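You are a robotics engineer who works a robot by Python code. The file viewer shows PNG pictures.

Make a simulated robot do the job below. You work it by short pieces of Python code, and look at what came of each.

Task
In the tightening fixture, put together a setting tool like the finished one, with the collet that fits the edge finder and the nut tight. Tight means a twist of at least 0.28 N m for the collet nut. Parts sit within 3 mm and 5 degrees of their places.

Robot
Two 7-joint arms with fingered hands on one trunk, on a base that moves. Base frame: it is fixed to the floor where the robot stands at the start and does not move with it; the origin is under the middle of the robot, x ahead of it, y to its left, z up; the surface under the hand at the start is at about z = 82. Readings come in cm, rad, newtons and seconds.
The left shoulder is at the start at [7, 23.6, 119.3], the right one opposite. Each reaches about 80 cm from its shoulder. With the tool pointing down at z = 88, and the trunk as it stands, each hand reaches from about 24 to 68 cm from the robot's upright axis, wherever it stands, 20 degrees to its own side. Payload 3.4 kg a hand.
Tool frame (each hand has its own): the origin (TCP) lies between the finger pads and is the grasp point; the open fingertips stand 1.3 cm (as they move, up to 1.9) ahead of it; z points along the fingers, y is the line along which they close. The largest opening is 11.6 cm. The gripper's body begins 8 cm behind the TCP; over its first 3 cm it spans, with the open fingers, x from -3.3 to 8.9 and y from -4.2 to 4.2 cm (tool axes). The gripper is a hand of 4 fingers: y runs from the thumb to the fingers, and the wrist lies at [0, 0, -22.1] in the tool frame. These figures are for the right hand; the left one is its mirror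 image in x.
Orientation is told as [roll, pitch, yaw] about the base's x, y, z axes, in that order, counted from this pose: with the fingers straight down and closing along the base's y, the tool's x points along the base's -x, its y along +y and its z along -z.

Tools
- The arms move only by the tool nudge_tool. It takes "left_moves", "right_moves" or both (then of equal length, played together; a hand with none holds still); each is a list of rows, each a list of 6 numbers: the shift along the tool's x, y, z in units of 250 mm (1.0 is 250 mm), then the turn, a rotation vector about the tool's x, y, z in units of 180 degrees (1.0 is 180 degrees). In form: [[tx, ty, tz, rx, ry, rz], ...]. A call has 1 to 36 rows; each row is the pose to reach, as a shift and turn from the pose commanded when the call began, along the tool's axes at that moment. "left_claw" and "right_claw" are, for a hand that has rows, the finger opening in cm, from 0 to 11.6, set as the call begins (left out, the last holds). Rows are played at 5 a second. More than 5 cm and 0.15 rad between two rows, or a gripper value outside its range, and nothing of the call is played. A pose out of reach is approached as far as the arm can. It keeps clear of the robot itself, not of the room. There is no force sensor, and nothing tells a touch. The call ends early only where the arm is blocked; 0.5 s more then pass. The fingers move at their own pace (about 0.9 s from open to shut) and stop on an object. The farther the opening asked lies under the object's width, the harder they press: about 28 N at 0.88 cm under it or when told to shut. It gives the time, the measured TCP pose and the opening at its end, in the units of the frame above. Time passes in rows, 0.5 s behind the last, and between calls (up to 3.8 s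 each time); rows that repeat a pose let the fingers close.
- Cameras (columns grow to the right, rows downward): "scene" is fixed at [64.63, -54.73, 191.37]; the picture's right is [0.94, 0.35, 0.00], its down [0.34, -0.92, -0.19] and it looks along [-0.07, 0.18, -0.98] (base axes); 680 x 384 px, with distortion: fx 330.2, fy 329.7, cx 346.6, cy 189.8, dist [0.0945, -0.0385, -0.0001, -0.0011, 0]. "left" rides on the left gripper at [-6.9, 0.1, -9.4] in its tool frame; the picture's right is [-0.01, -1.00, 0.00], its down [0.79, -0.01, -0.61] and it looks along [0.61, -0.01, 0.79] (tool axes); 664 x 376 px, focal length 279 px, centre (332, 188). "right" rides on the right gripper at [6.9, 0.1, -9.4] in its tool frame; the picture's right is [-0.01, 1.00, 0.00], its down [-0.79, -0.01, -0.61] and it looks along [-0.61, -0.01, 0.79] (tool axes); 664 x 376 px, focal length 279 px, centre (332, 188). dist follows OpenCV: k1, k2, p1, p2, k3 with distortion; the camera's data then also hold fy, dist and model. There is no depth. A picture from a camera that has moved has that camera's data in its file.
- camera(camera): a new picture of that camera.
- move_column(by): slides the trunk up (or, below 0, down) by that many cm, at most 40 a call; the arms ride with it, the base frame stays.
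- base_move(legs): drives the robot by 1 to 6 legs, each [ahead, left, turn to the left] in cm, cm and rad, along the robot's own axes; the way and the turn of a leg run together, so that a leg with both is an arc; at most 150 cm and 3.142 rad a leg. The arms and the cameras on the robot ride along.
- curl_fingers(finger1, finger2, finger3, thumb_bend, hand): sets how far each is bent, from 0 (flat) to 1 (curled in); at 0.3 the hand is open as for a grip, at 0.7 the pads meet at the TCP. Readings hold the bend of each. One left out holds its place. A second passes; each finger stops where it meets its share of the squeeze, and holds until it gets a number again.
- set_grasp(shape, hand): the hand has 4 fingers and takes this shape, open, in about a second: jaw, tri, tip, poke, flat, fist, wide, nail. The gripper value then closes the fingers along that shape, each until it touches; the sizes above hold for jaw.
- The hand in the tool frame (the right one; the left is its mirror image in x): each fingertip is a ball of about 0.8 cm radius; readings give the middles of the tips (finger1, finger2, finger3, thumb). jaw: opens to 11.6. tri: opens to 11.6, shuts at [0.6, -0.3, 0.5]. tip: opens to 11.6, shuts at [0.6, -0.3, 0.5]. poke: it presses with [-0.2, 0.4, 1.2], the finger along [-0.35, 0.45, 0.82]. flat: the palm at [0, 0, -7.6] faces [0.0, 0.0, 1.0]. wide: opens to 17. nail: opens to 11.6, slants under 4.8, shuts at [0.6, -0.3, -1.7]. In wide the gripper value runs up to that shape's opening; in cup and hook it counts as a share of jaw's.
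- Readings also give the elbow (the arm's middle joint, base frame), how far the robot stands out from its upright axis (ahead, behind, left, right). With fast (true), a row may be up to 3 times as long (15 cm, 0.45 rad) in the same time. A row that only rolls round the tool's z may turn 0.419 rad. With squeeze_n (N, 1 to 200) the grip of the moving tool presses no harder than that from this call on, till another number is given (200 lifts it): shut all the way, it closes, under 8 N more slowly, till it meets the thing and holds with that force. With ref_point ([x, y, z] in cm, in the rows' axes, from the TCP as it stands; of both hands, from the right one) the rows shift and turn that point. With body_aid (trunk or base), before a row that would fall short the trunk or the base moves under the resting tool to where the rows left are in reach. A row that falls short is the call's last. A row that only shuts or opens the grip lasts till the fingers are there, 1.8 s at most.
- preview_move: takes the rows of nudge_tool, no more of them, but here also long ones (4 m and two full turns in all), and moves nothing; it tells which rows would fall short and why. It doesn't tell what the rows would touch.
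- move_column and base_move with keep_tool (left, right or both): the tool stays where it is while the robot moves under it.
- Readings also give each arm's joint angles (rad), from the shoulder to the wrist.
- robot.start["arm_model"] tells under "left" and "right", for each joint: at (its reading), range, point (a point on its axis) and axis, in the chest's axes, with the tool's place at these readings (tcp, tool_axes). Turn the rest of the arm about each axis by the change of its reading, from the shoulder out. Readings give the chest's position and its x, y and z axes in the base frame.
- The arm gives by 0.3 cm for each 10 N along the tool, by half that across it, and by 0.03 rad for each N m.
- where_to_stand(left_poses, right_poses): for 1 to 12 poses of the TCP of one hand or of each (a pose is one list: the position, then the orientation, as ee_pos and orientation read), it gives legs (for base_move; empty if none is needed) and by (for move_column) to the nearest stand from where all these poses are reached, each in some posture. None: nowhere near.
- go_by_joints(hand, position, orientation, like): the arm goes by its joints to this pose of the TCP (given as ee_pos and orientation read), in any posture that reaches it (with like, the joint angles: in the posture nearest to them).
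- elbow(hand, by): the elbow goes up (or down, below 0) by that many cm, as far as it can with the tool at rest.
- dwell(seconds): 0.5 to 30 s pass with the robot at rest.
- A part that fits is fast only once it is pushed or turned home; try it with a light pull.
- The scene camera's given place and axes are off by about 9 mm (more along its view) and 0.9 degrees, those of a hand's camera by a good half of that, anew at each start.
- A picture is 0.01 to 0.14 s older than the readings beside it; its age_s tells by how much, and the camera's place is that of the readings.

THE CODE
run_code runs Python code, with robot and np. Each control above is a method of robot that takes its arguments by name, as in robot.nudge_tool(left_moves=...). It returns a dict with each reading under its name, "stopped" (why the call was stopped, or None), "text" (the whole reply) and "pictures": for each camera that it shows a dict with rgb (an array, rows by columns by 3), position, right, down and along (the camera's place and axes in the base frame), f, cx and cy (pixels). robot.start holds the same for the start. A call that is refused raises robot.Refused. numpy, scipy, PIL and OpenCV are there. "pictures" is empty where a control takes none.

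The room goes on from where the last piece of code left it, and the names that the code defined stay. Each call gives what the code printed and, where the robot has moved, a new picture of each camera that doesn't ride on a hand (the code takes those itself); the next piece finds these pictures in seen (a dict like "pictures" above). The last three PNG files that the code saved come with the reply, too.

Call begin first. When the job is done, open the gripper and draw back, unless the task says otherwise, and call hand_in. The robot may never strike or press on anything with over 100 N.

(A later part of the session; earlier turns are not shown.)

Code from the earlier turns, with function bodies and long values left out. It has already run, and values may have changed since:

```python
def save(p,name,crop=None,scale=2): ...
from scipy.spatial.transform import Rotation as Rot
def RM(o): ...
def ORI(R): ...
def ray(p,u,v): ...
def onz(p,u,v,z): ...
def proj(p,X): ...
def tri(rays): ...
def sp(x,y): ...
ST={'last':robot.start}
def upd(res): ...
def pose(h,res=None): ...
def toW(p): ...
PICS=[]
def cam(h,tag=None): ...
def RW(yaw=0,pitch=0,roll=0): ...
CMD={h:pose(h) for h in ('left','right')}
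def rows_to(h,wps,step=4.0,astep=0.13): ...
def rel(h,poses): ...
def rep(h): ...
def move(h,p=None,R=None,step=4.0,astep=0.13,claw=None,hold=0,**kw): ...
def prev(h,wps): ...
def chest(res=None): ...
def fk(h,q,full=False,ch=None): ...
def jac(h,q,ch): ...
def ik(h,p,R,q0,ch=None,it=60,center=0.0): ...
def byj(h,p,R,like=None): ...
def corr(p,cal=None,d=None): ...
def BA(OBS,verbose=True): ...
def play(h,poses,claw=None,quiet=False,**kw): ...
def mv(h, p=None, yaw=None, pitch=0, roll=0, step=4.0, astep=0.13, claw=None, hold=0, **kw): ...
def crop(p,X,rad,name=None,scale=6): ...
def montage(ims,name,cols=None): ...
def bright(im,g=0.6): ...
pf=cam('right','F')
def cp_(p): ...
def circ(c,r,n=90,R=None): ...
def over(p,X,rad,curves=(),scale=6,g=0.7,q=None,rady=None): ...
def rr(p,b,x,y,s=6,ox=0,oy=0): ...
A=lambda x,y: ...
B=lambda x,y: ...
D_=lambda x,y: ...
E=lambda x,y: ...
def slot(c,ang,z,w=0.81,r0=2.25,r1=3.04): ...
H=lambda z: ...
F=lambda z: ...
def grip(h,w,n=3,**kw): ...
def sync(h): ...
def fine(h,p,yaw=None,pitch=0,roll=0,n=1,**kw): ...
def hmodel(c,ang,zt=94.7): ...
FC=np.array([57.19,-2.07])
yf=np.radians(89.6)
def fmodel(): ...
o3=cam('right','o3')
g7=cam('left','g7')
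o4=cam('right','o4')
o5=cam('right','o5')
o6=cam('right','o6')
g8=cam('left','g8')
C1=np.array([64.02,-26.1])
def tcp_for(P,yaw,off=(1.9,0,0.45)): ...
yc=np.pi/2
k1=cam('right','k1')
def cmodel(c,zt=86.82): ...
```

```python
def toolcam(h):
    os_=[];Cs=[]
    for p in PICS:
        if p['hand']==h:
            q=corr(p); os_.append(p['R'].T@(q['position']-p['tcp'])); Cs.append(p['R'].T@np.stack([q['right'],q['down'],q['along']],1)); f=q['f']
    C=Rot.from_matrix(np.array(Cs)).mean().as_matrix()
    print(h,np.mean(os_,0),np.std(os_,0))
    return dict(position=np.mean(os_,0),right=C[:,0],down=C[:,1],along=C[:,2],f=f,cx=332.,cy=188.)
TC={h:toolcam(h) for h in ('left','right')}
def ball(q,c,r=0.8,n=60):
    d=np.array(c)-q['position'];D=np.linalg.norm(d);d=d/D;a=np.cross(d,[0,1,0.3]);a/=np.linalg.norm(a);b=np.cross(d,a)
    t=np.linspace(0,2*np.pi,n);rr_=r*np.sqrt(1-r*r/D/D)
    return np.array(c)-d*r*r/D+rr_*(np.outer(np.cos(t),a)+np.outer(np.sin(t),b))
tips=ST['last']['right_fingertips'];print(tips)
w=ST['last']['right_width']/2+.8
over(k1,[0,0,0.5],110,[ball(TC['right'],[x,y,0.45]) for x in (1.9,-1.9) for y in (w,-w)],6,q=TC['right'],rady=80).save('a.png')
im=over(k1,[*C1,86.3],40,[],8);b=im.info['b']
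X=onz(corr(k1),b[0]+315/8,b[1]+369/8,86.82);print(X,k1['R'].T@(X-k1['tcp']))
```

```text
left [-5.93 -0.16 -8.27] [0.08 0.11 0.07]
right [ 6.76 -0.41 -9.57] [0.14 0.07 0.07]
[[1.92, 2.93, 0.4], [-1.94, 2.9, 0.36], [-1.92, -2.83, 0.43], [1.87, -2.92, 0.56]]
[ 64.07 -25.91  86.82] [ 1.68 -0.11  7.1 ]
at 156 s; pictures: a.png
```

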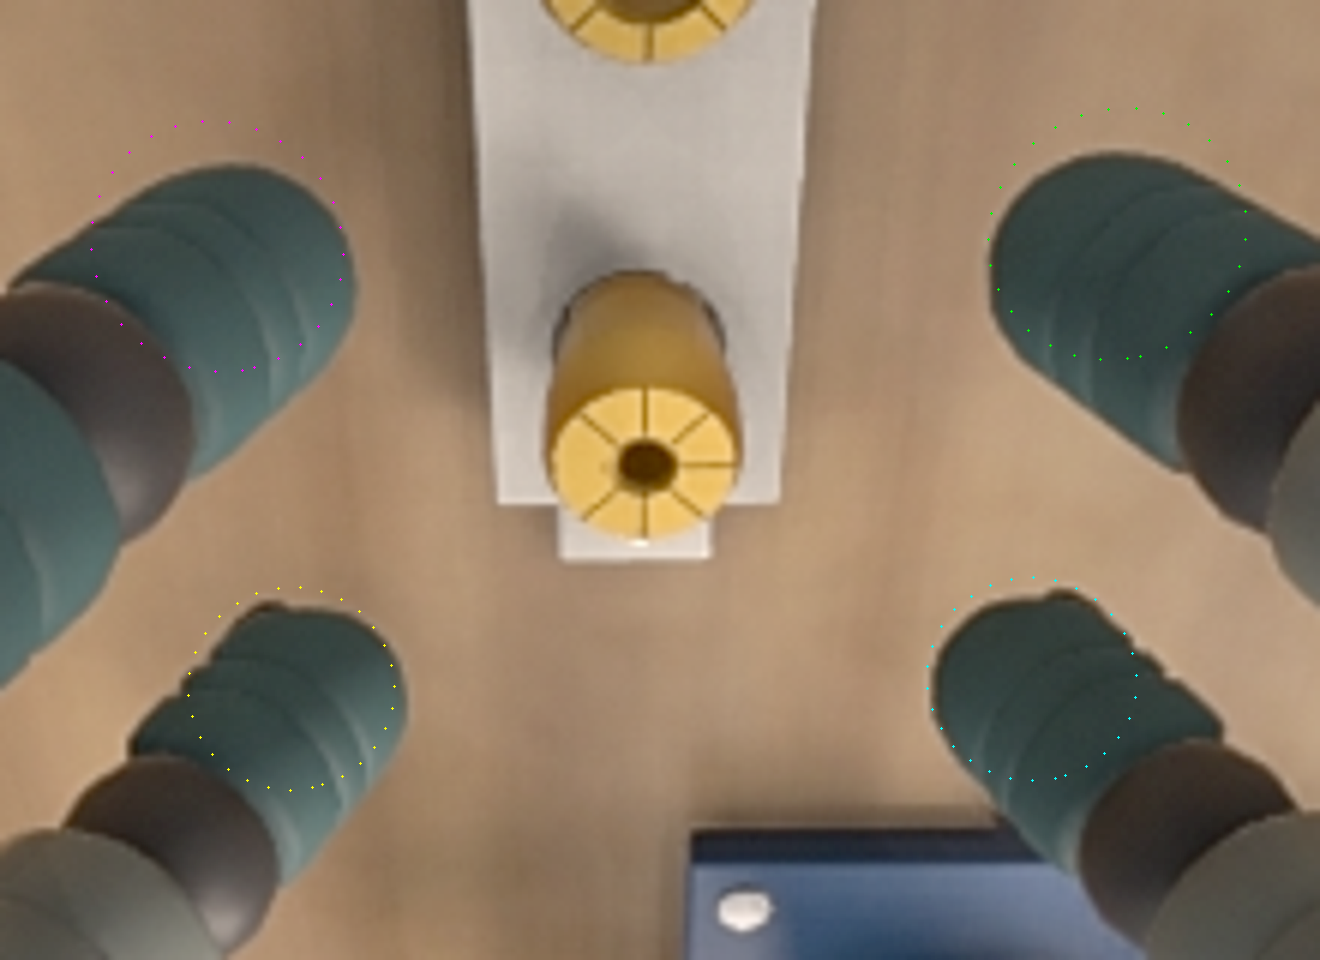

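```python
for p in PICS:
    if p['hand']=='right':
        C=p['R'].T@np.stack([p['right'],p['down'],p['along']],1)
        print(p['id'],p['tag'],p['R'].T@(p['position']-p['tcp']),np.round(C[:,2],4).tolist(),np.round(C[:,0],4).tolist())
res=upd(robot.dwell(seconds=0.5));rep('right'); p=cam('right');print(p['R'].T@(p['position']-p['tcp']),p['position'],k1['position'])
res=upd(robot.dwell(seconds=0.5));rep('right'); p=cam('right');print(p['R'].T@(p['position']-p['tcp']),p['position'])
```

```text
0 None [ 6.98  0.13 -9.44] [-0.6074, -0.0052, 0.7944] [-0.0082, 1.0, 0.0003]
1 None [ 6.83  0.16 -9.56] [-0.6077, -0.0048, 0.7941] [-0.01, 1.0, -0.0016]
2 None [ 6.94  0.17 -9.49] [-0.6059, -0.0045, 0.7956] [-0.0092, 0.9999, -0.0013]
3 A [ 7.06  0.12 -9.42] [-0.6062, -0.008, 0.7952] [-0.012, 0.9998, 0.0008]
4 B [ 6.91  0.09 -9.44] [-0.6066, -0.0043, 0.7949] [-0.009, 0.9999, -0.0016]
5 C [ 7.18  0.05 -9.35] [-0.6052, -0.0049, 0.7961] [-0.0092, 0.9999, -0.0008]
6 D [ 6.92  0.23 -9.67] [-0.6065, -0.0067, 0.7951] [-0.0093, 1.0, 0.0012]
14 E [ 7.08  0.2  -9.53] [-0.6061, -0.0065, 0.7954] [-0.0087, 0.9999, 0.0017]
15 F [ 6.95  0.14 -9.5 ] [-0.6063, -0.0084, 0.7952] [-0.0099, 0.9999, 0.003]
16 None [ 6.77  0.15 -9.53] [-0.6072, -0.0059, 0.7945] [-0.0085, 1.0, 0.0009]
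17 None [ 6.77  0.15 -9.53] [-0.6072, -0.0059, 0.7945] [-0.0085, 1.0, 0.0009]
22 o1 [ 6.82 -0.08 -9.47] [-0.6066, -0.0022, 0.7951] [-0.0069, 0.9999, -0.0026]
24 o2 [ 6.67  0.15 -9.51] [-0.6051, -0.0056, 0.7961] [-0.0095, 1.0, -0.0001]
26 o3 [ 6.67  0.15 -9.51] [-0.6052, -0.0056, 0.7962] [-0.0094, 1.0, -0.0001]
28 o3 [ 6.68  0.14 -9.51] [-0.6053, -0.0057, 0.796] [-0.0092, 1.0, 0.0002]
30 o4 [ 6.95  0.21 -9.36] [-0.6057, -0.0075, 0.7956] [-0.0106, 0.9999, 0.0013]
31 o5 [ 6.91  0.12 -9.42] [-0.6056, -0.0056, 0.7957] [-0.009, 0.9999, 0.0001]
32 o6 [ 6.91  0.12 -9.41] [-0.6056, -0.0055, 0.7957] [-0.0091, 0.9999, 0.0]
34 k1 [ 6.81 -0.02 -9.44] [-0.606, -0.0081, 0.7953] [-0.0093, 1.0, 0.003]
right t 156.5 pos [ 63.95 -24.21  93.88] ori [0.0, -0.001, 1.57] w 4.24 err [-0.07 -0.01 -0.07] rerr [0.001, -0.0, -0.001] q [1.73, 0.826, -1.902, 1.581, -1.466, 1.356, 0.73]
[ 6.82 -0.02 -9.45] [ 63.97 -31.04 103.32] [ 63.98 -31.05 103.35]
right t 157.0 pos [ 63.95 -24.21  93.89] ori [0.0, -0.001, 1.57] w 4.24 err [-0.07 -0.01 -0.06] rerr [0.001, -0.0, -0.001] q [1.73, 0.826, -1.902, 1.581, -1.466, 1.356, 0.73]
[ 6.82 -0.02 -9.44] [ 63.97 -31.04 103.32]
at 157 s; pictures: scene
```

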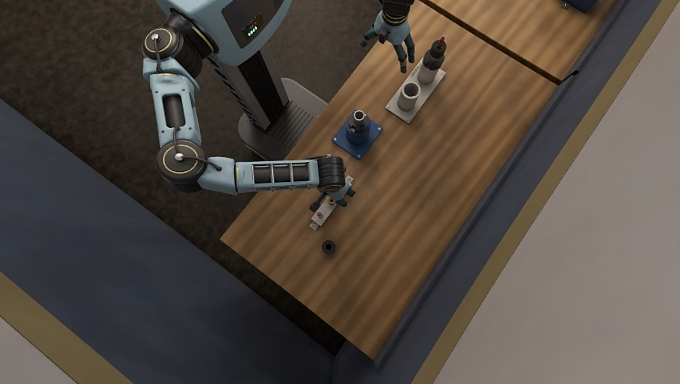

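```python
def intool(h,u,v,z): return onz(TC[h],u,v,z)
def collet_center(p,guess,h='right',rad=26):
    # centre of the dark bore / bright face by colour
    u,v=guess; sub=p['rgb'][int(v-rad):int(v+rad),int(u-rad):int(u+rad)].astype(float)
    return sub
Xt=intool('right',b[0]+315/8,b[1]+369/8,93.92-86.82);print(Xt)
d=RW(yc)@np.array([Xt[0]-1.9,Xt[1],0]);print(d)
T=CMD['right'][0]+d
mv('right',[T[0],T[1],89.5],step=1.2,hold=2)
k2=cam('right','k2')
def tcirc(x,y,z,r): return circ([x,y,z],r)
zt=89.5-86.82
im=over(k2,[1.9,0,zt],80,[tcirc(1.9,0,zt,.7),tcirc(1.9,0,zt,1.07),np.array([[1.9,0,zt]])],7,q=TC['right']);print(im.info);im.save('a.png')
```

```text
[1.74 0.08 7.1 ]
[-0.08  0.16  0.  ]
right t 158.4 pos [ 63.77 -23.91  89.4 ] ori [0.0, -0.001, 1.57] w 4.24 err [-0.17  0.13 -0.1 ] rerr [0.001, -0.0, -0.001] q [1.646, 0.805, -1.927, 1.56, -1.517, 1.269, 0.74]
{'b': (261, 27, 421, 187), 's': 7}
at 158 s; pictures: scene, a.png
```

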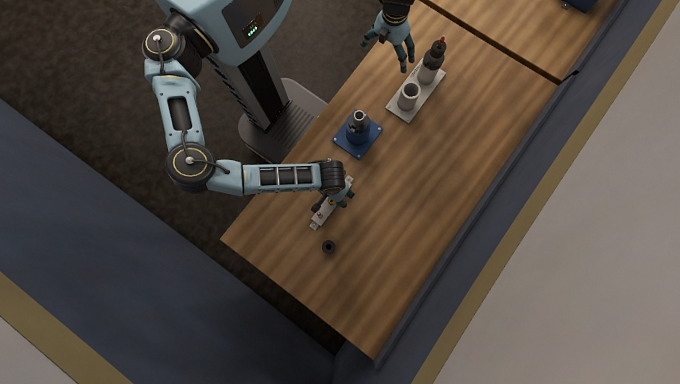

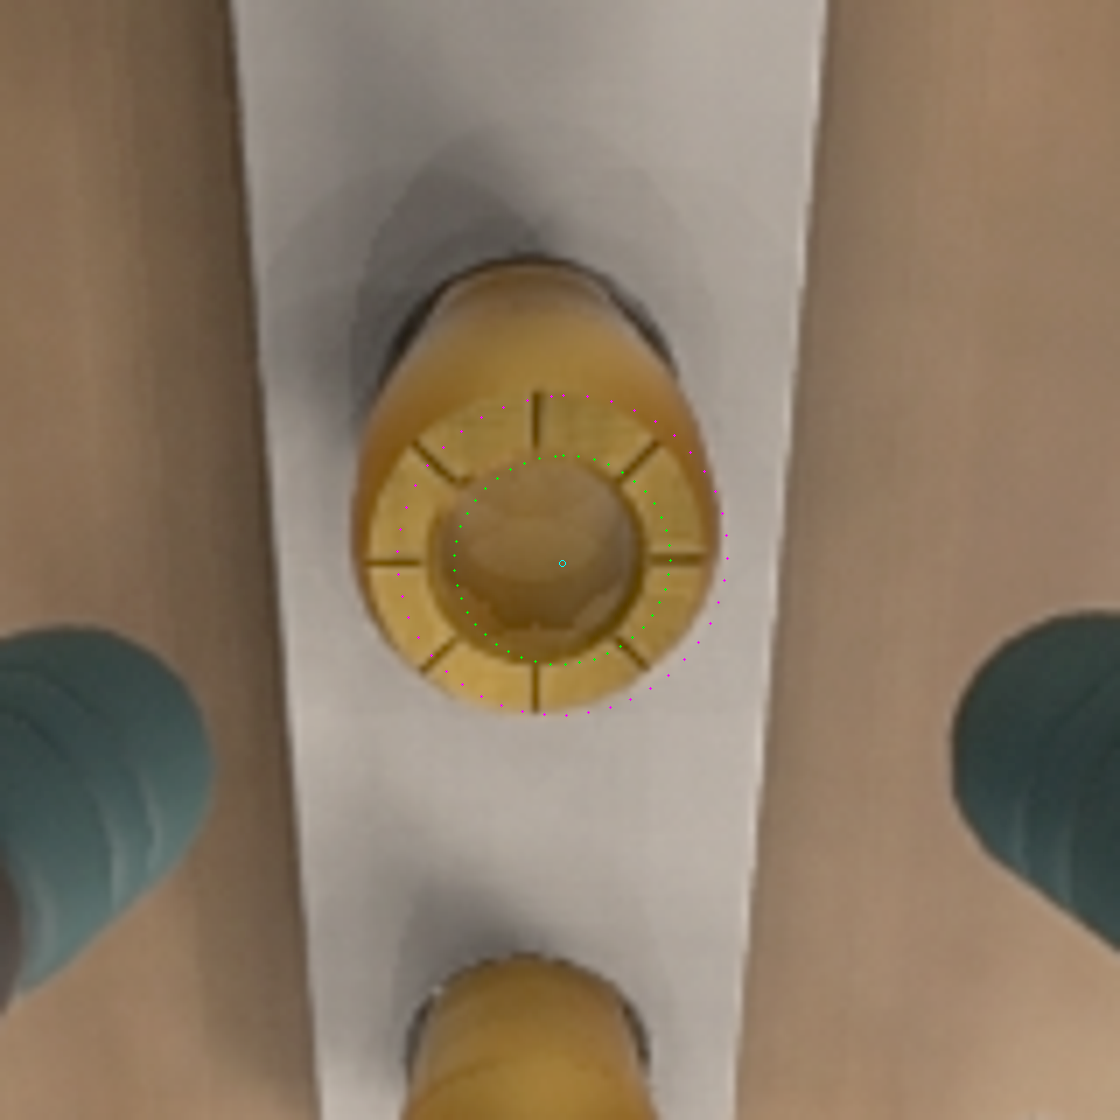

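```python
T=CMD['right'][0]+[0.14,0,0]
mv('right',[T[0],T[1],86.55],step=0.8,hold=2)
k3=cam('right','k3')
zt=86.5-86.82
im=over(k3,[1.9,0,zt],90,[tcirc(1.9,0,zt,.7),tcirc(1.9,0,zt,1.07),np.array([[1.9,0,zt]])],6,q=TC['right']);print(im.info);im.save('a.png')
```

```text
right t 159.6 pos [ 64.   -24.03  86.46] ori [0.0, -0.001, 1.57] w 4.24 err [-0.08  0.01 -0.09] rerr [0.001, -0.0, -0.001] q [1.581, 0.768, -1.95, 1.501, -1.539, 1.199, 0.73]
{'b': (253, 48, 433, 228), 's': 6}
at 160 s; pictures: scene, a.png
```

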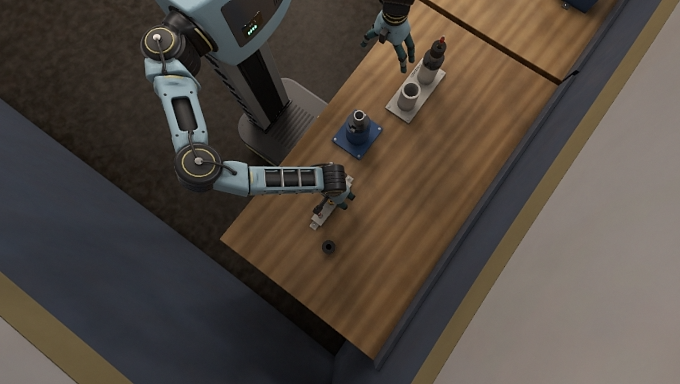

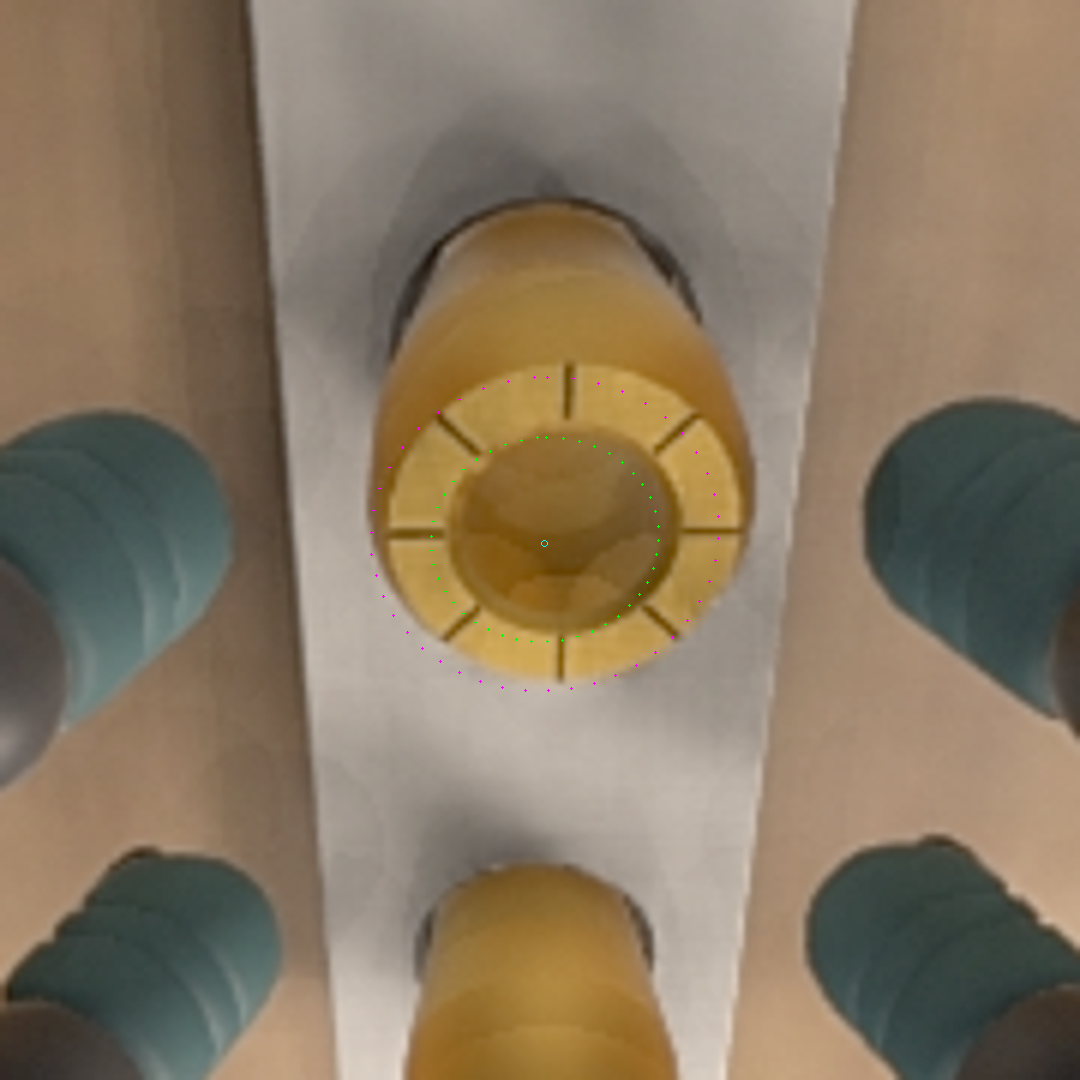

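```python
T=CMD['right'][0]+[-0.05,-0.04,0]
mv('right',T,hold=1,claw=3.0)
k4=cam('right','k4')
grip('right',0,6,squeeze_n=12); rep('right')
k5=cam('right','k5')
mv('right',CMD['right'][0]+[0,0,1.0],step=0.4,hold=1); print(ST['last']['right_fingertips'])
k6=cam('right','k6')
montage([over(k,[1.9,0,zt],80,[tcirc(1.9,0,zt,.7),np.array([[1.9,0,zt]])],3,q=TC['right'],rady=100) for k in (k4,k5,k6)],'a.png')
```

```text
right t 161.1 pos [ 63.98 -24.01  86.44] ori [0.0, -0.001, 1.57] w 3.07 err [-0.05  0.07 -0.11] rerr [0.001, -0.0, -0.001] q [1.581, 0.768, -1.95, 1.503, -1.539, 1.199, 0.73]
right claw 0 -> 1.3 [0.63, 0.71, 0.71, 0.64] [[1.91, 1.85, 0.45], [-1.82, 0.69, 0.37], [-1.93, -0.59, 0.42], [1.86, -1.71, 0.42]]
right t 163.4 pos [ 63.96 -24.02  86.44] ori [0.0, -0.001, 1.57] w 1.3 err [-0.06  0.06 -0.11] rerr [0.001, -0.0, -0.001] q [1.581, 0.77, -1.95, 1.504, -1.539, 1.197, 0.731]
right t 164.6 pos [ 64.05 -23.99  87.39] ori [0.0, -0.001, 1.57] w 1.3 err [ 0.02  0.09 -0.16] rerr [0.001, -0.0, -0.001] q [1.597, 0.778, -1.943, 1.518, -1.534, 1.216, 0.733]
[[1.81, 1.72, 0.47], [-1.92, 0.68, 0.29], [-1.92, -0.41, 0.32], [1.9, -1.59, 0.43]]
at 165 s; pictures: scene, a.png
```

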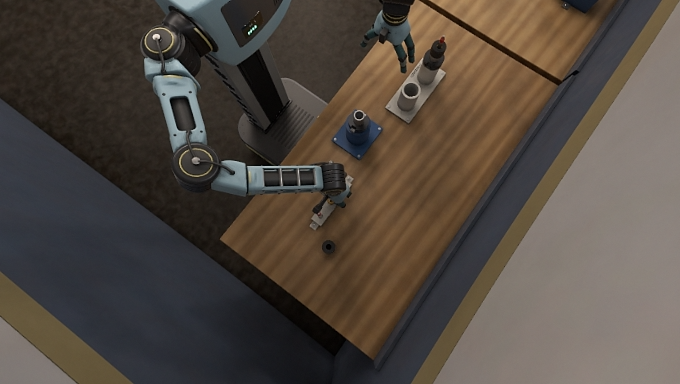

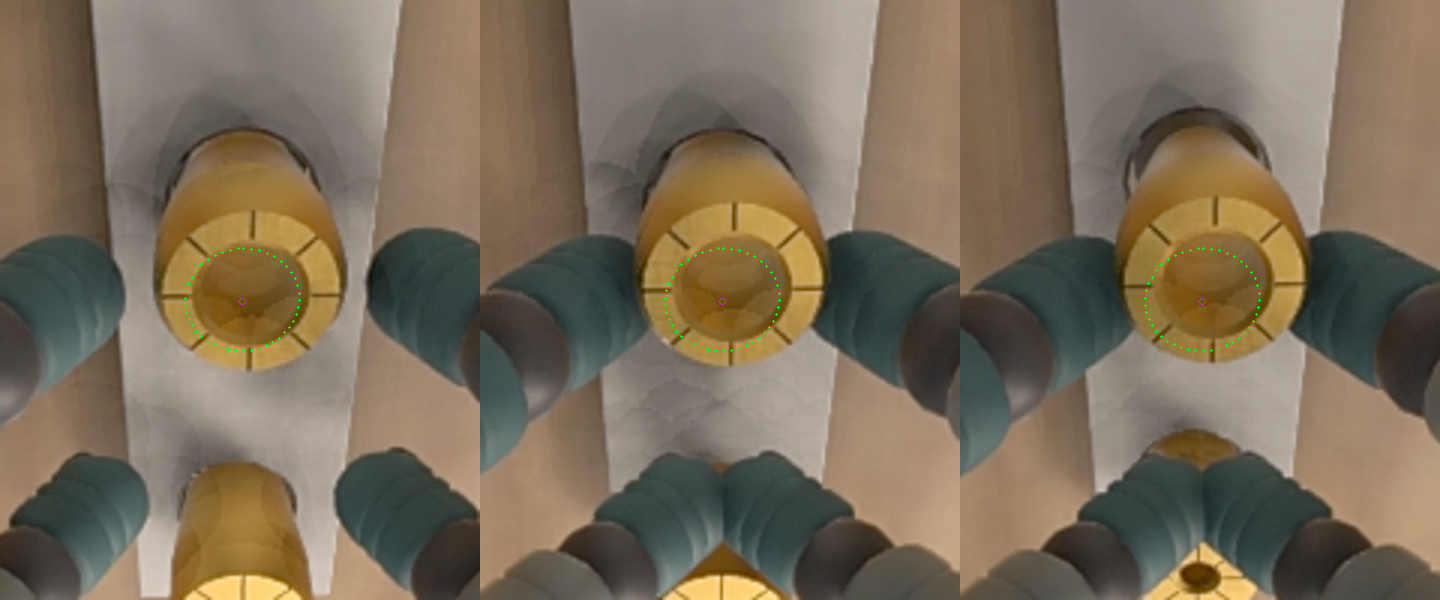

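```python
upd(robot.dwell(seconds=2)); k7=cam('right','k7')
upd(robot.dwell(seconds=3)); k8=cam('right','k8'); print(ST['last']['right_fingertips'])
montage([over(k,[1.9,0,zt],50,[tcirc(1.9,0,zt,.7),np.array([[1.9,0,zt]])],5,q=TC['right'],rady=70) for k in (k6,k7,k8)],'a.png')
```

```text
[[1.81, 1.72, 0.47], [-1.94, 0.47, 0.33], [-1.92, -0.41, 0.32], [1.9, -1.59, 0.43]]
at 170 s; pictures: scene, a.png
```

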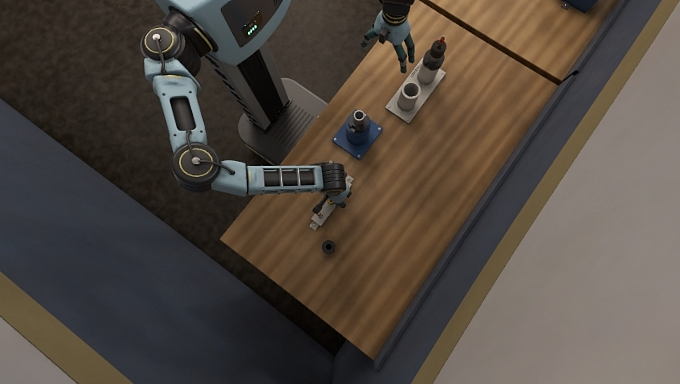

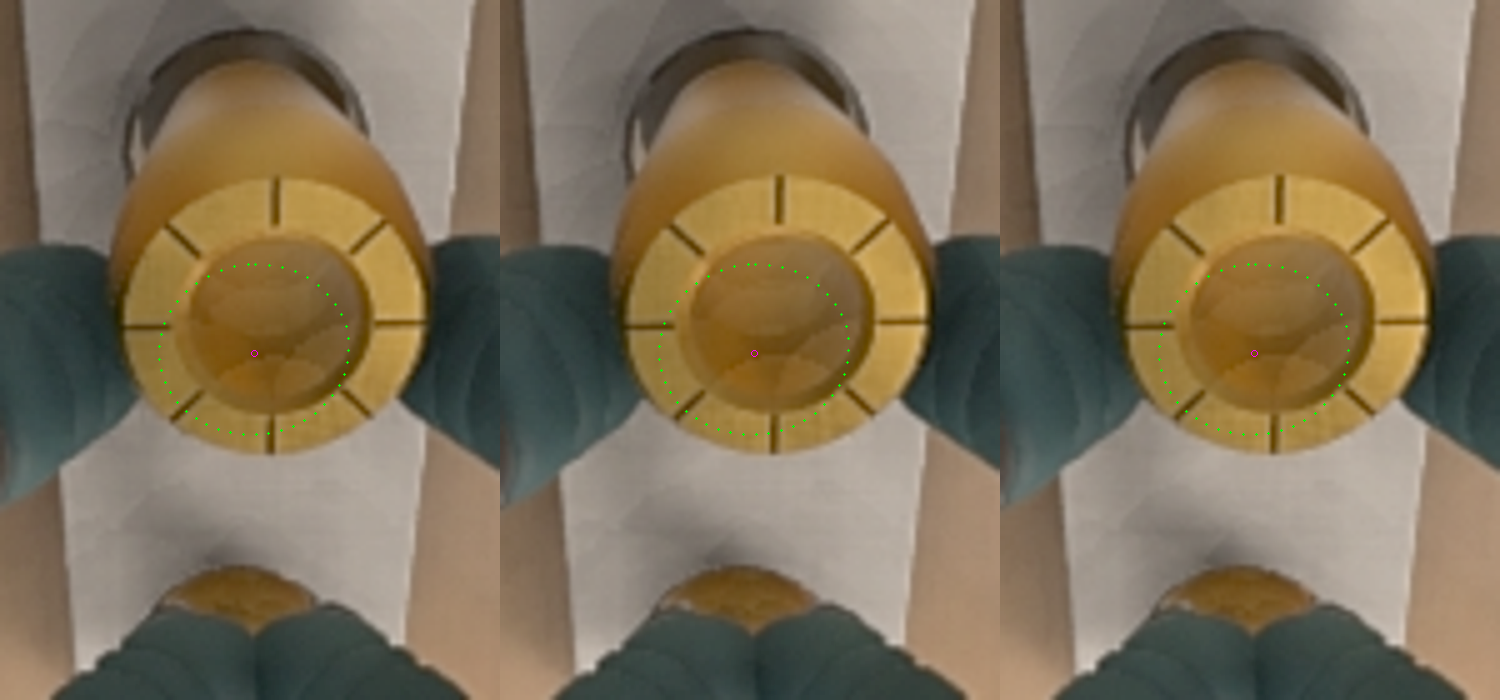

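```python
mv('right',CMD['right'][0]*[1,1,0]+[0,0,92],step=0.8)
mv('right',CMD['right'][0]*[1,1,0]+[0,0,106],step=2)
mv('left',[55.5,11.5,101],np.pi/2,pitch=0.7,hold=1)
yc2=np.pi
Tc=np.array([*FC,0])-RW(yc2)@np.array([2.05,0.12,0]); print(Tc)
mv('right',[Tc[0],Tc[1],106],yc2,step=2.5,astep=0.1,hold=1)
mv('right',[Tc[0],Tc[1],104],step=1,hold=2)
m1=cam('right','m1');n1=cam('left','n1')
save(m1,'a.png')
def hm2(): return [circ([*FC,98.65],1.55),circ([*FC,94.7],3.15),np.array([[*FC,94.7],[*FC,108]])]
over(n1,[*FC,100],80,hm2(),7).rotate(180).save('b.png')
```

```text
right t 171.5 pos [ 64.11 -24.03  91.89] ori [0.0, -0.001, 1.57] w 1.31 err [ 0.08  0.05 -0.11] rerr [0.001, -0.0, -0.001] q [1.674, 0.813, -1.902, 1.567, -1.499, 1.311, 0.735]
right t 173.5 pos [ 63.96 -23.95 105.95] ori [-0.002, -0.003, 1.57] w 1.31 err [-0.07  0.13 -0.05] rerr [0.003, -0.002, -0.001] q [1.915, 0.822, -1.799, 1.557, -1.342, 1.597, 0.714]
left t 175.6 pos [ 55.64  11.57 100.88] ori [-0.002, 0.697, 1.565] w 11.6 err [ 0.14  0.07 -0.12] rerr [0.003, -0.002, -0.005] q [1.717, 1.101, -1.81, 1.981, -1.018, 0.949, 0.656]
[55.14 -1.95  0.  ]
right t 180.1 pos [ 55.07  -1.8  105.92] ori [0.007, -0.003, -3.141] w 1.3 err [-0.07  0.15 -0.08] rerr [-0.007, 0.003, 0.0] q [1.841, 0.367, -1.63, 1.702, -1.318, 1.58, -0.243]
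right t 181.0 pos [ 54.96  -1.92 103.86] ori [0.007, -0.003, -3.141] w 1.3 err [-0.18  0.03 -0.14] rerr [-0.007, 0.003, 0.0] q [1.81, 0.372, -1.655, 1.723, -1.351, 1.546, -0.232]
at 181 s; pictures: scene, a.png, b.png
```

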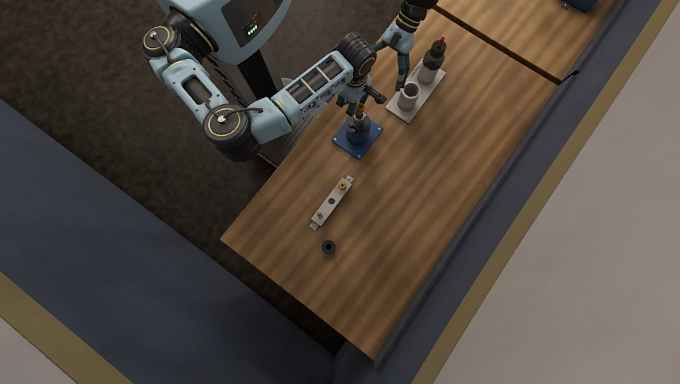

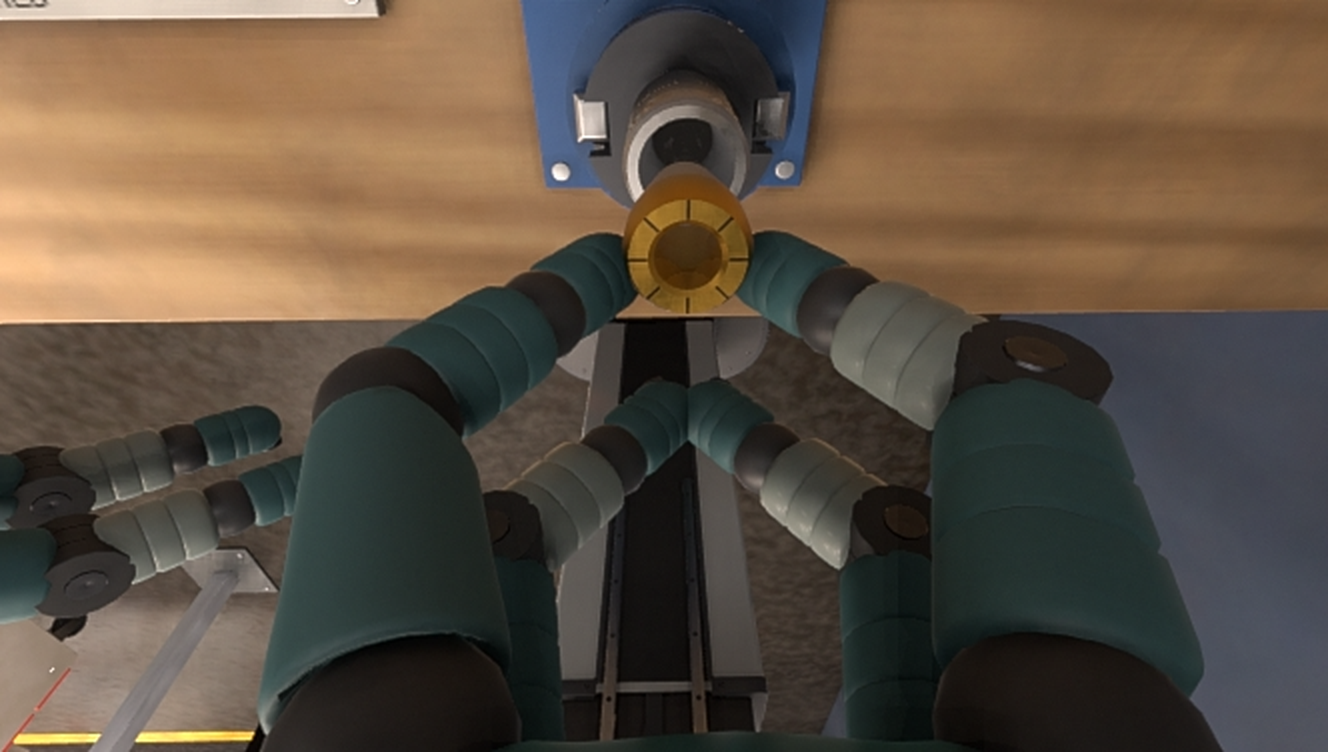

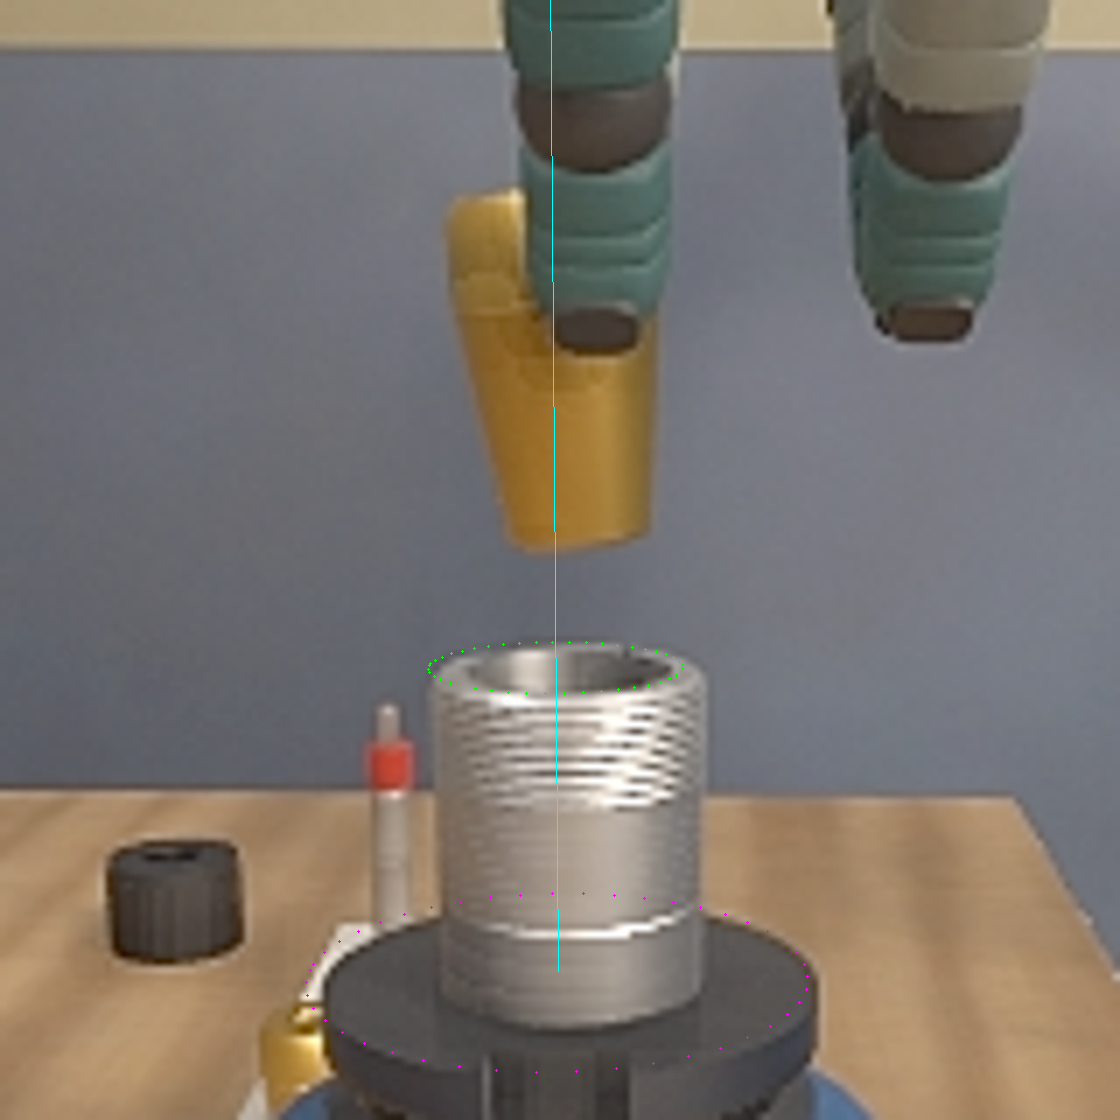

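```python
im=over(n1,[*FC,100],80,[],7);bn=im.info['b']
def nray(x,y,p=n1,b=bn,s=7,W=1120): return ray(corr(p),b[0]+(W-x)/s,b[1]+(W-y)/s)
def onv(r,v): o,d=r; return o+d*(v-o[1])/d[1]
for n,xy,v in [('holdertop',(570,668),-2.07),('colbot',(581,540),-2.07),('colmid',(560,330),-2.07),('coltop',(547,198),-2.07),('fing',(597,270),-0.2),('idle',(940,270),-1.3),('fingbot',(597,355),-0.3)]:
    print(n,onv(nray(*xy),v))
print(intool('right',686/2,163/2,5.25),[intool('right',688/2,260/2,z) for z in (-0.3,-0.55)])
print(onz(corr(m1),686/2,163/2,98.65),m1['tcp'],corr(m1)['position']-m1['R']@TC['right']['position'])
over(m1,[1.9,0,0],60,[ball(TC['right'],t) for t in ST['last']['right_fingertips']],6,q=TC['right'],rady=100).save('a.png')
```

```text
holdertop [57.02 -2.07 98.63]
colbot [ 56.88  -2.07 100.2 ]
colmid [ 57.11  -2.07 102.68]
coltop [ 57.25  -2.07 104.18]
fing [ 56.6   -0.2  103.38]
idle [ 52.78  -1.3  103.4 ]
fingbot [ 56.61  -0.3  102.47]
[2.28 0.16 5.25] [array([ 2.24,  0.  , -0.3 ]), array([ 2.36, -0.01, -0.55])]
[57.25 -1.97 98.65] [ 54.96  -1.92 103.86] [ 54.99  -1.78 103.81]
at 181 s; pictures: a.png
```

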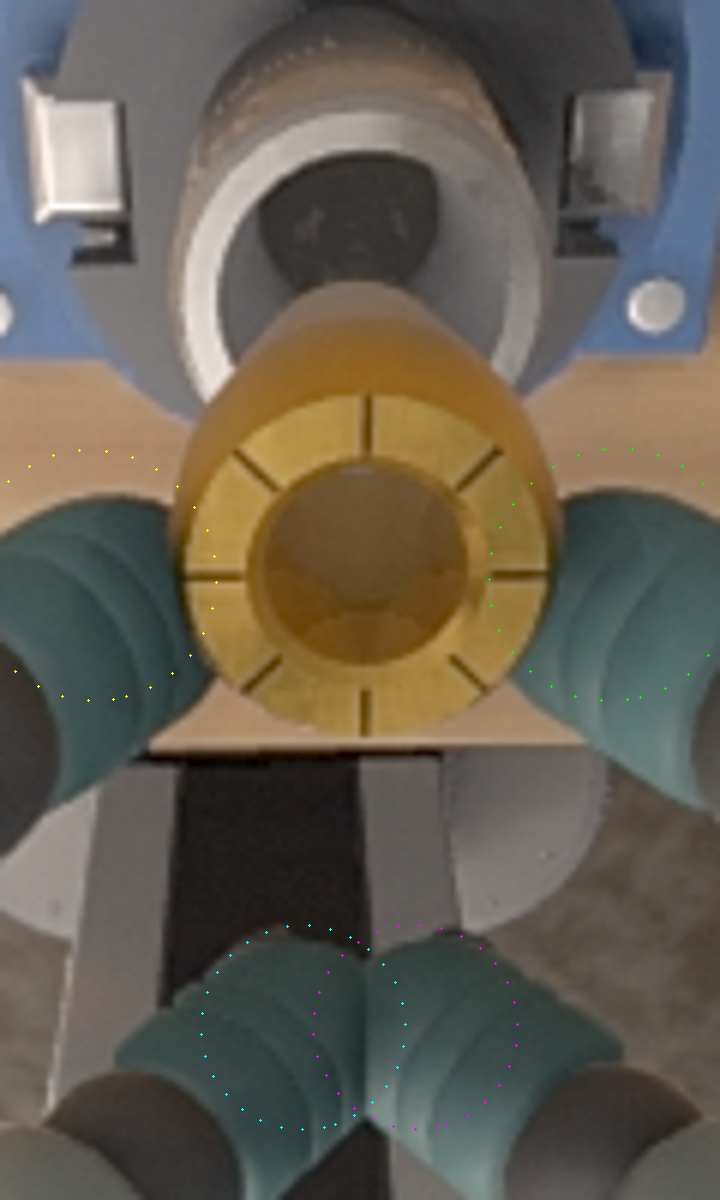

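```python
p_,R_=CMD['right']; off=np.array([2.4,0.05,1.7]); mid=p_+R_@off
Rn=RW(np.pi,0.08); pn=mid+[-0.04,-0.05,0]-Rn@off
move('right',pn,Rn,hold=1)
move('right',pn-[0,0,1.3],Rn,step=0.5,hold=2)
n2=cam('left','n2'); m2=cam('right','m2')
montage([over(n2,[*FC,100],50,[],7).rotate(180),over(m2,[1.9,0,1],50,[],7,q=TC['right'])],'a.png')
```

```text
right t 181.8 pos [ 54.73  -1.94 103.7 ] ori [0.004, 0.079, -3.14] w 1.3 err [-0.24  0.06 -0.1 ] rerr [-0.004, 0.001, 0.001] q [1.827, 0.393, -1.669, 1.806, -1.419, 1.508, -0.171]
right t 182.9 pos [ 54.83  -1.89 102.38] ori [0.006, 0.077, -3.14] w 1.3 err [-0.14  0.11 -0.12] rerr [-0.006, 0.003, 0.001] q [1.806, 0.393, -1.686, 1.81, -1.445, 1.487, -0.166]
at 183 s; pictures: scene, a.png
```

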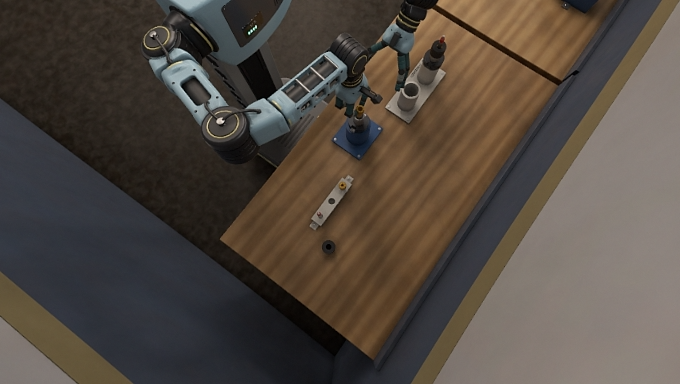

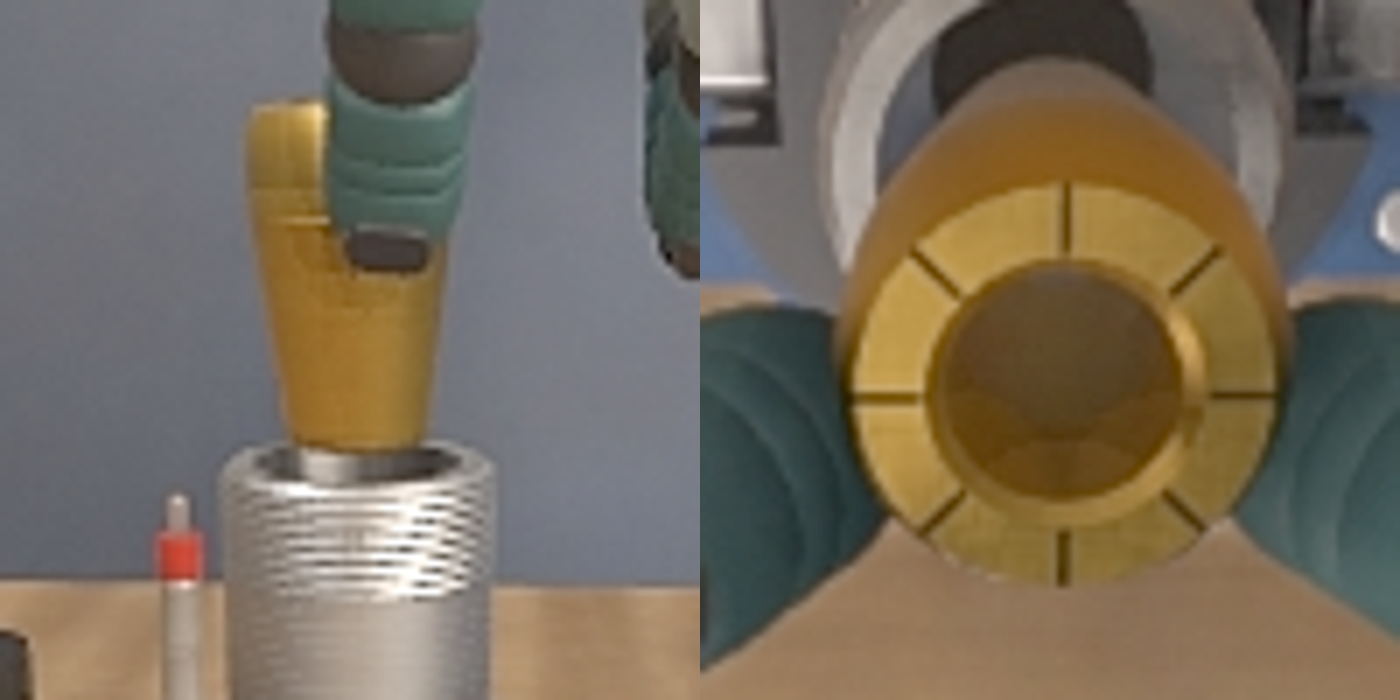

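```python
move('right',CMD['right'][0]-[0,0,2.2],step=0.45,hold=2)
n3=cam('left','n3'); m3=cam('right','m3')
montage([over(n3,[*FC,100],50,[],7).rotate(180),over(m3,[1.9,0,1],50,[],7,q=TC['right'])],'a.png')
```

```text
right t 184.4 pos [ 54.79  -1.85 100.29] ori [0.004, 0.077, -3.14] w 1.31 err [-0.18  0.15 -0.01] rerr [-0.004, 0.003, 0.001] q [1.777, 0.386, -1.728, 1.815, -1.484, 1.44, -0.155]
at 184 s; pictures: scene, a.png
```

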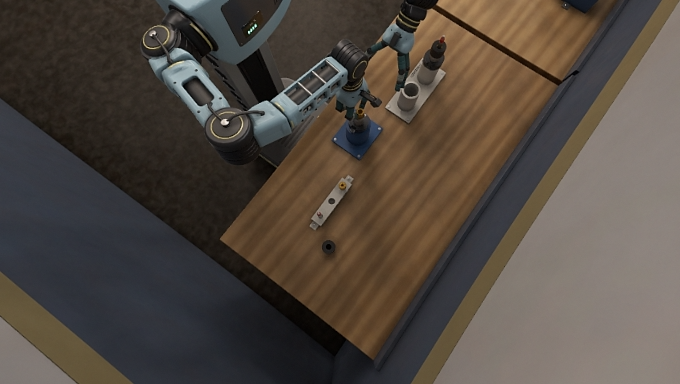

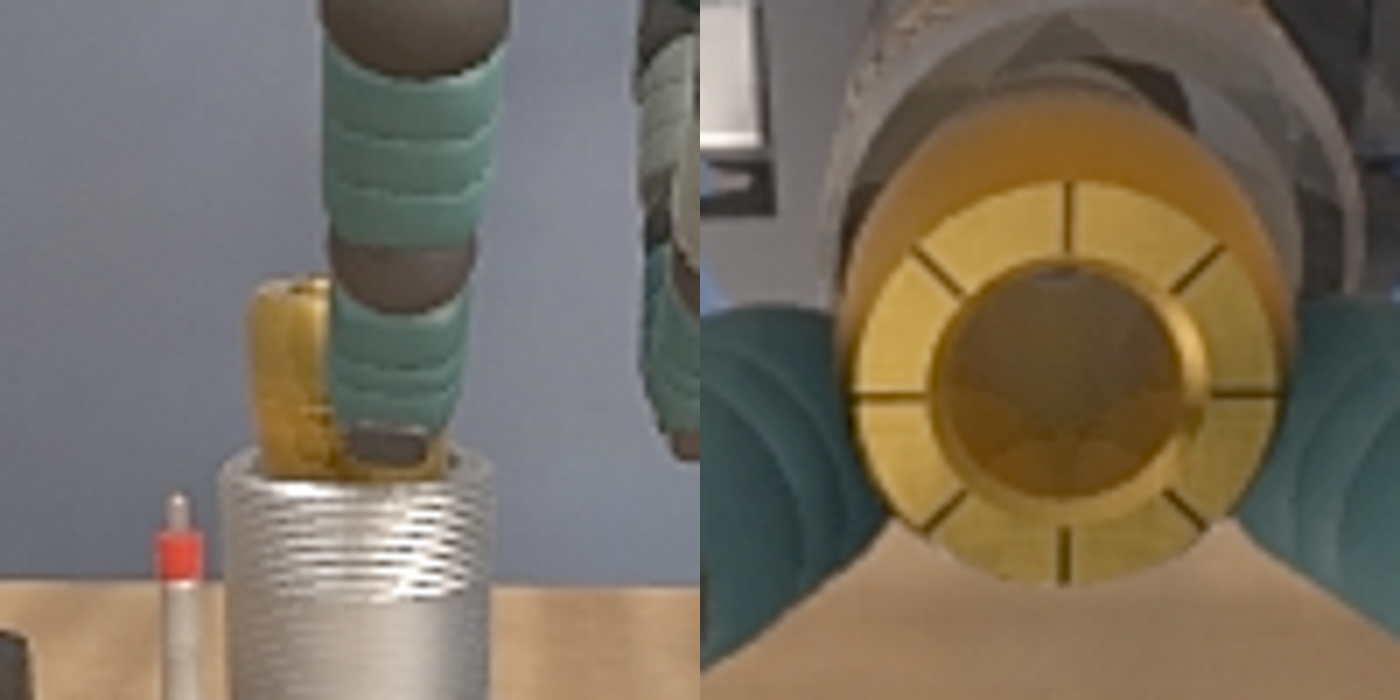

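```python
move('right',CMD['right'][0]+[-0.03,-0.12,-0.1],hold=2)
m4=cam('right','m4')
grip('right',4.0,4)
n4=cam('left','n4'); m5=cam('right','m5')
mv('right',CMD['right'][0]+[0,0,5],np.pi,step=1.5,hold=1)
n5=cam('left','n5'); m6=cam('right','m6')
montage([over(m4,[1.9,0,1],50,[],6,q=TC['right']),over(m5,[1.9,0,1],50,[],6,q=TC['right']),over(n5,[*FC,99],50,[circ([*FC,99.7],1.07),circ([*FC,98.65],1.55)],6).rotate(180),over(m6,[1.9,0,6],50,[],6,q=TC['right'])],'a.png',2)
```

```text
right t 185.0 pos [ 54.77  -1.88 100.17] ori [0.004, 0.077, -3.14] w 1.31 err [-0.17  0.24 -0.03] rerr [-0.004, 0.003, 0.001] q [1.775, 0.389, -1.73, 1.819, -1.487, 1.438, -0.155]
right claw 4.0 -> 4.09 [0.56, 0.57, 0.57, 0.56] [[1.87, 2.84, 0.39], [-1.96, 2.84, 0.35], [-1.93, -2.86, 0.34], [1.87, -2.77, 0.43]]
right t 188.1 pos [ 54.83  -2.01 104.97] ori [0.004, 0.0, -3.14] w 4.09 err [-0.11  0.11 -0.23] rerr [-0.004, -0.0, 0.001] q [1.826, 0.377, -1.644, 1.726, -1.34, 1.557, -0.23]
at 188 s; pictures: scene, a.png
```

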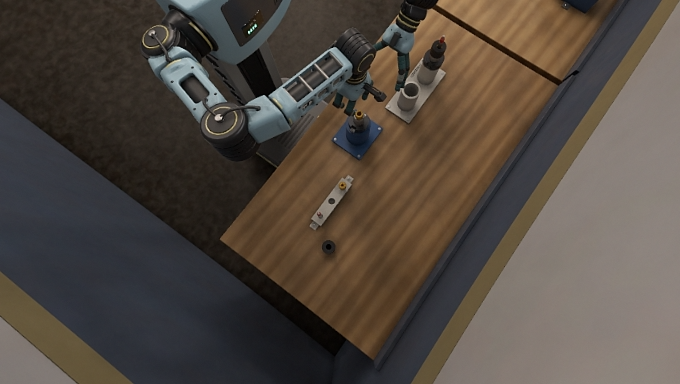

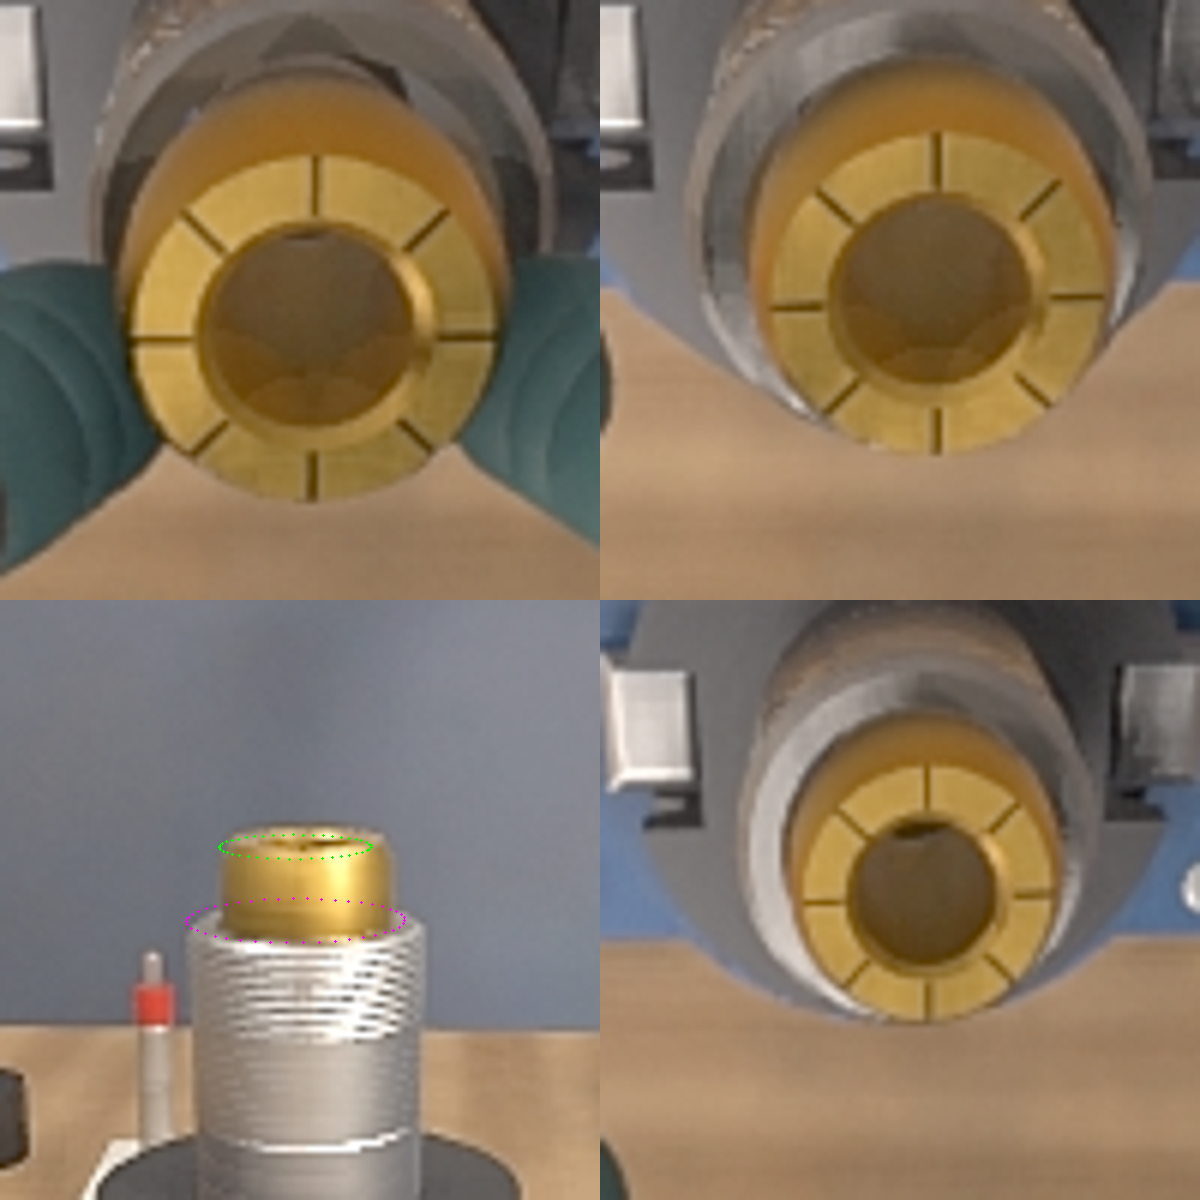

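```python
mv('right',[FC[0]-1.9+0.1,FC[1]-0.05,102.0],np.pi,step=1.0,claw=2.6,hold=3)
n6=cam('left','n6'); m7=cam('right','m7')
i1=over(n6,[FC[0]-1.9,FC[1],102],70,[],8);print(i1.info);i1.rotate(180).save('a.png')
i2=over(m7,[1.9,0,2.2],70,[np.array([[1.9,0,2.15]])],8,q=TC['right']);print(i2.info);i2.save('b.png');print(ST['last']['right_fingertips'])
```

```text
right t 189.6 pos [ 55.41  -2.17 101.74] ori [0.004, 0.0, -3.14] w 2.54 err [ 0.02 -0.05 -0.26] rerr [-0.004, -0.0, 0.001] q [1.773, 0.377, -1.686, 1.728, -1.396, 1.506, -0.236]
{'b': (256, 165, 396, 305), 's': 8}
{'b': (271, 41, 411, 181), 's': 8}
[[1.91, 2.12, 0.37], [-1.94, 2.09, 0.38], [-1.96, -1.97, 0.37], [1.87, -2.16, 0.54]]
at 190 s; pictures: scene, a.png, b.png
```

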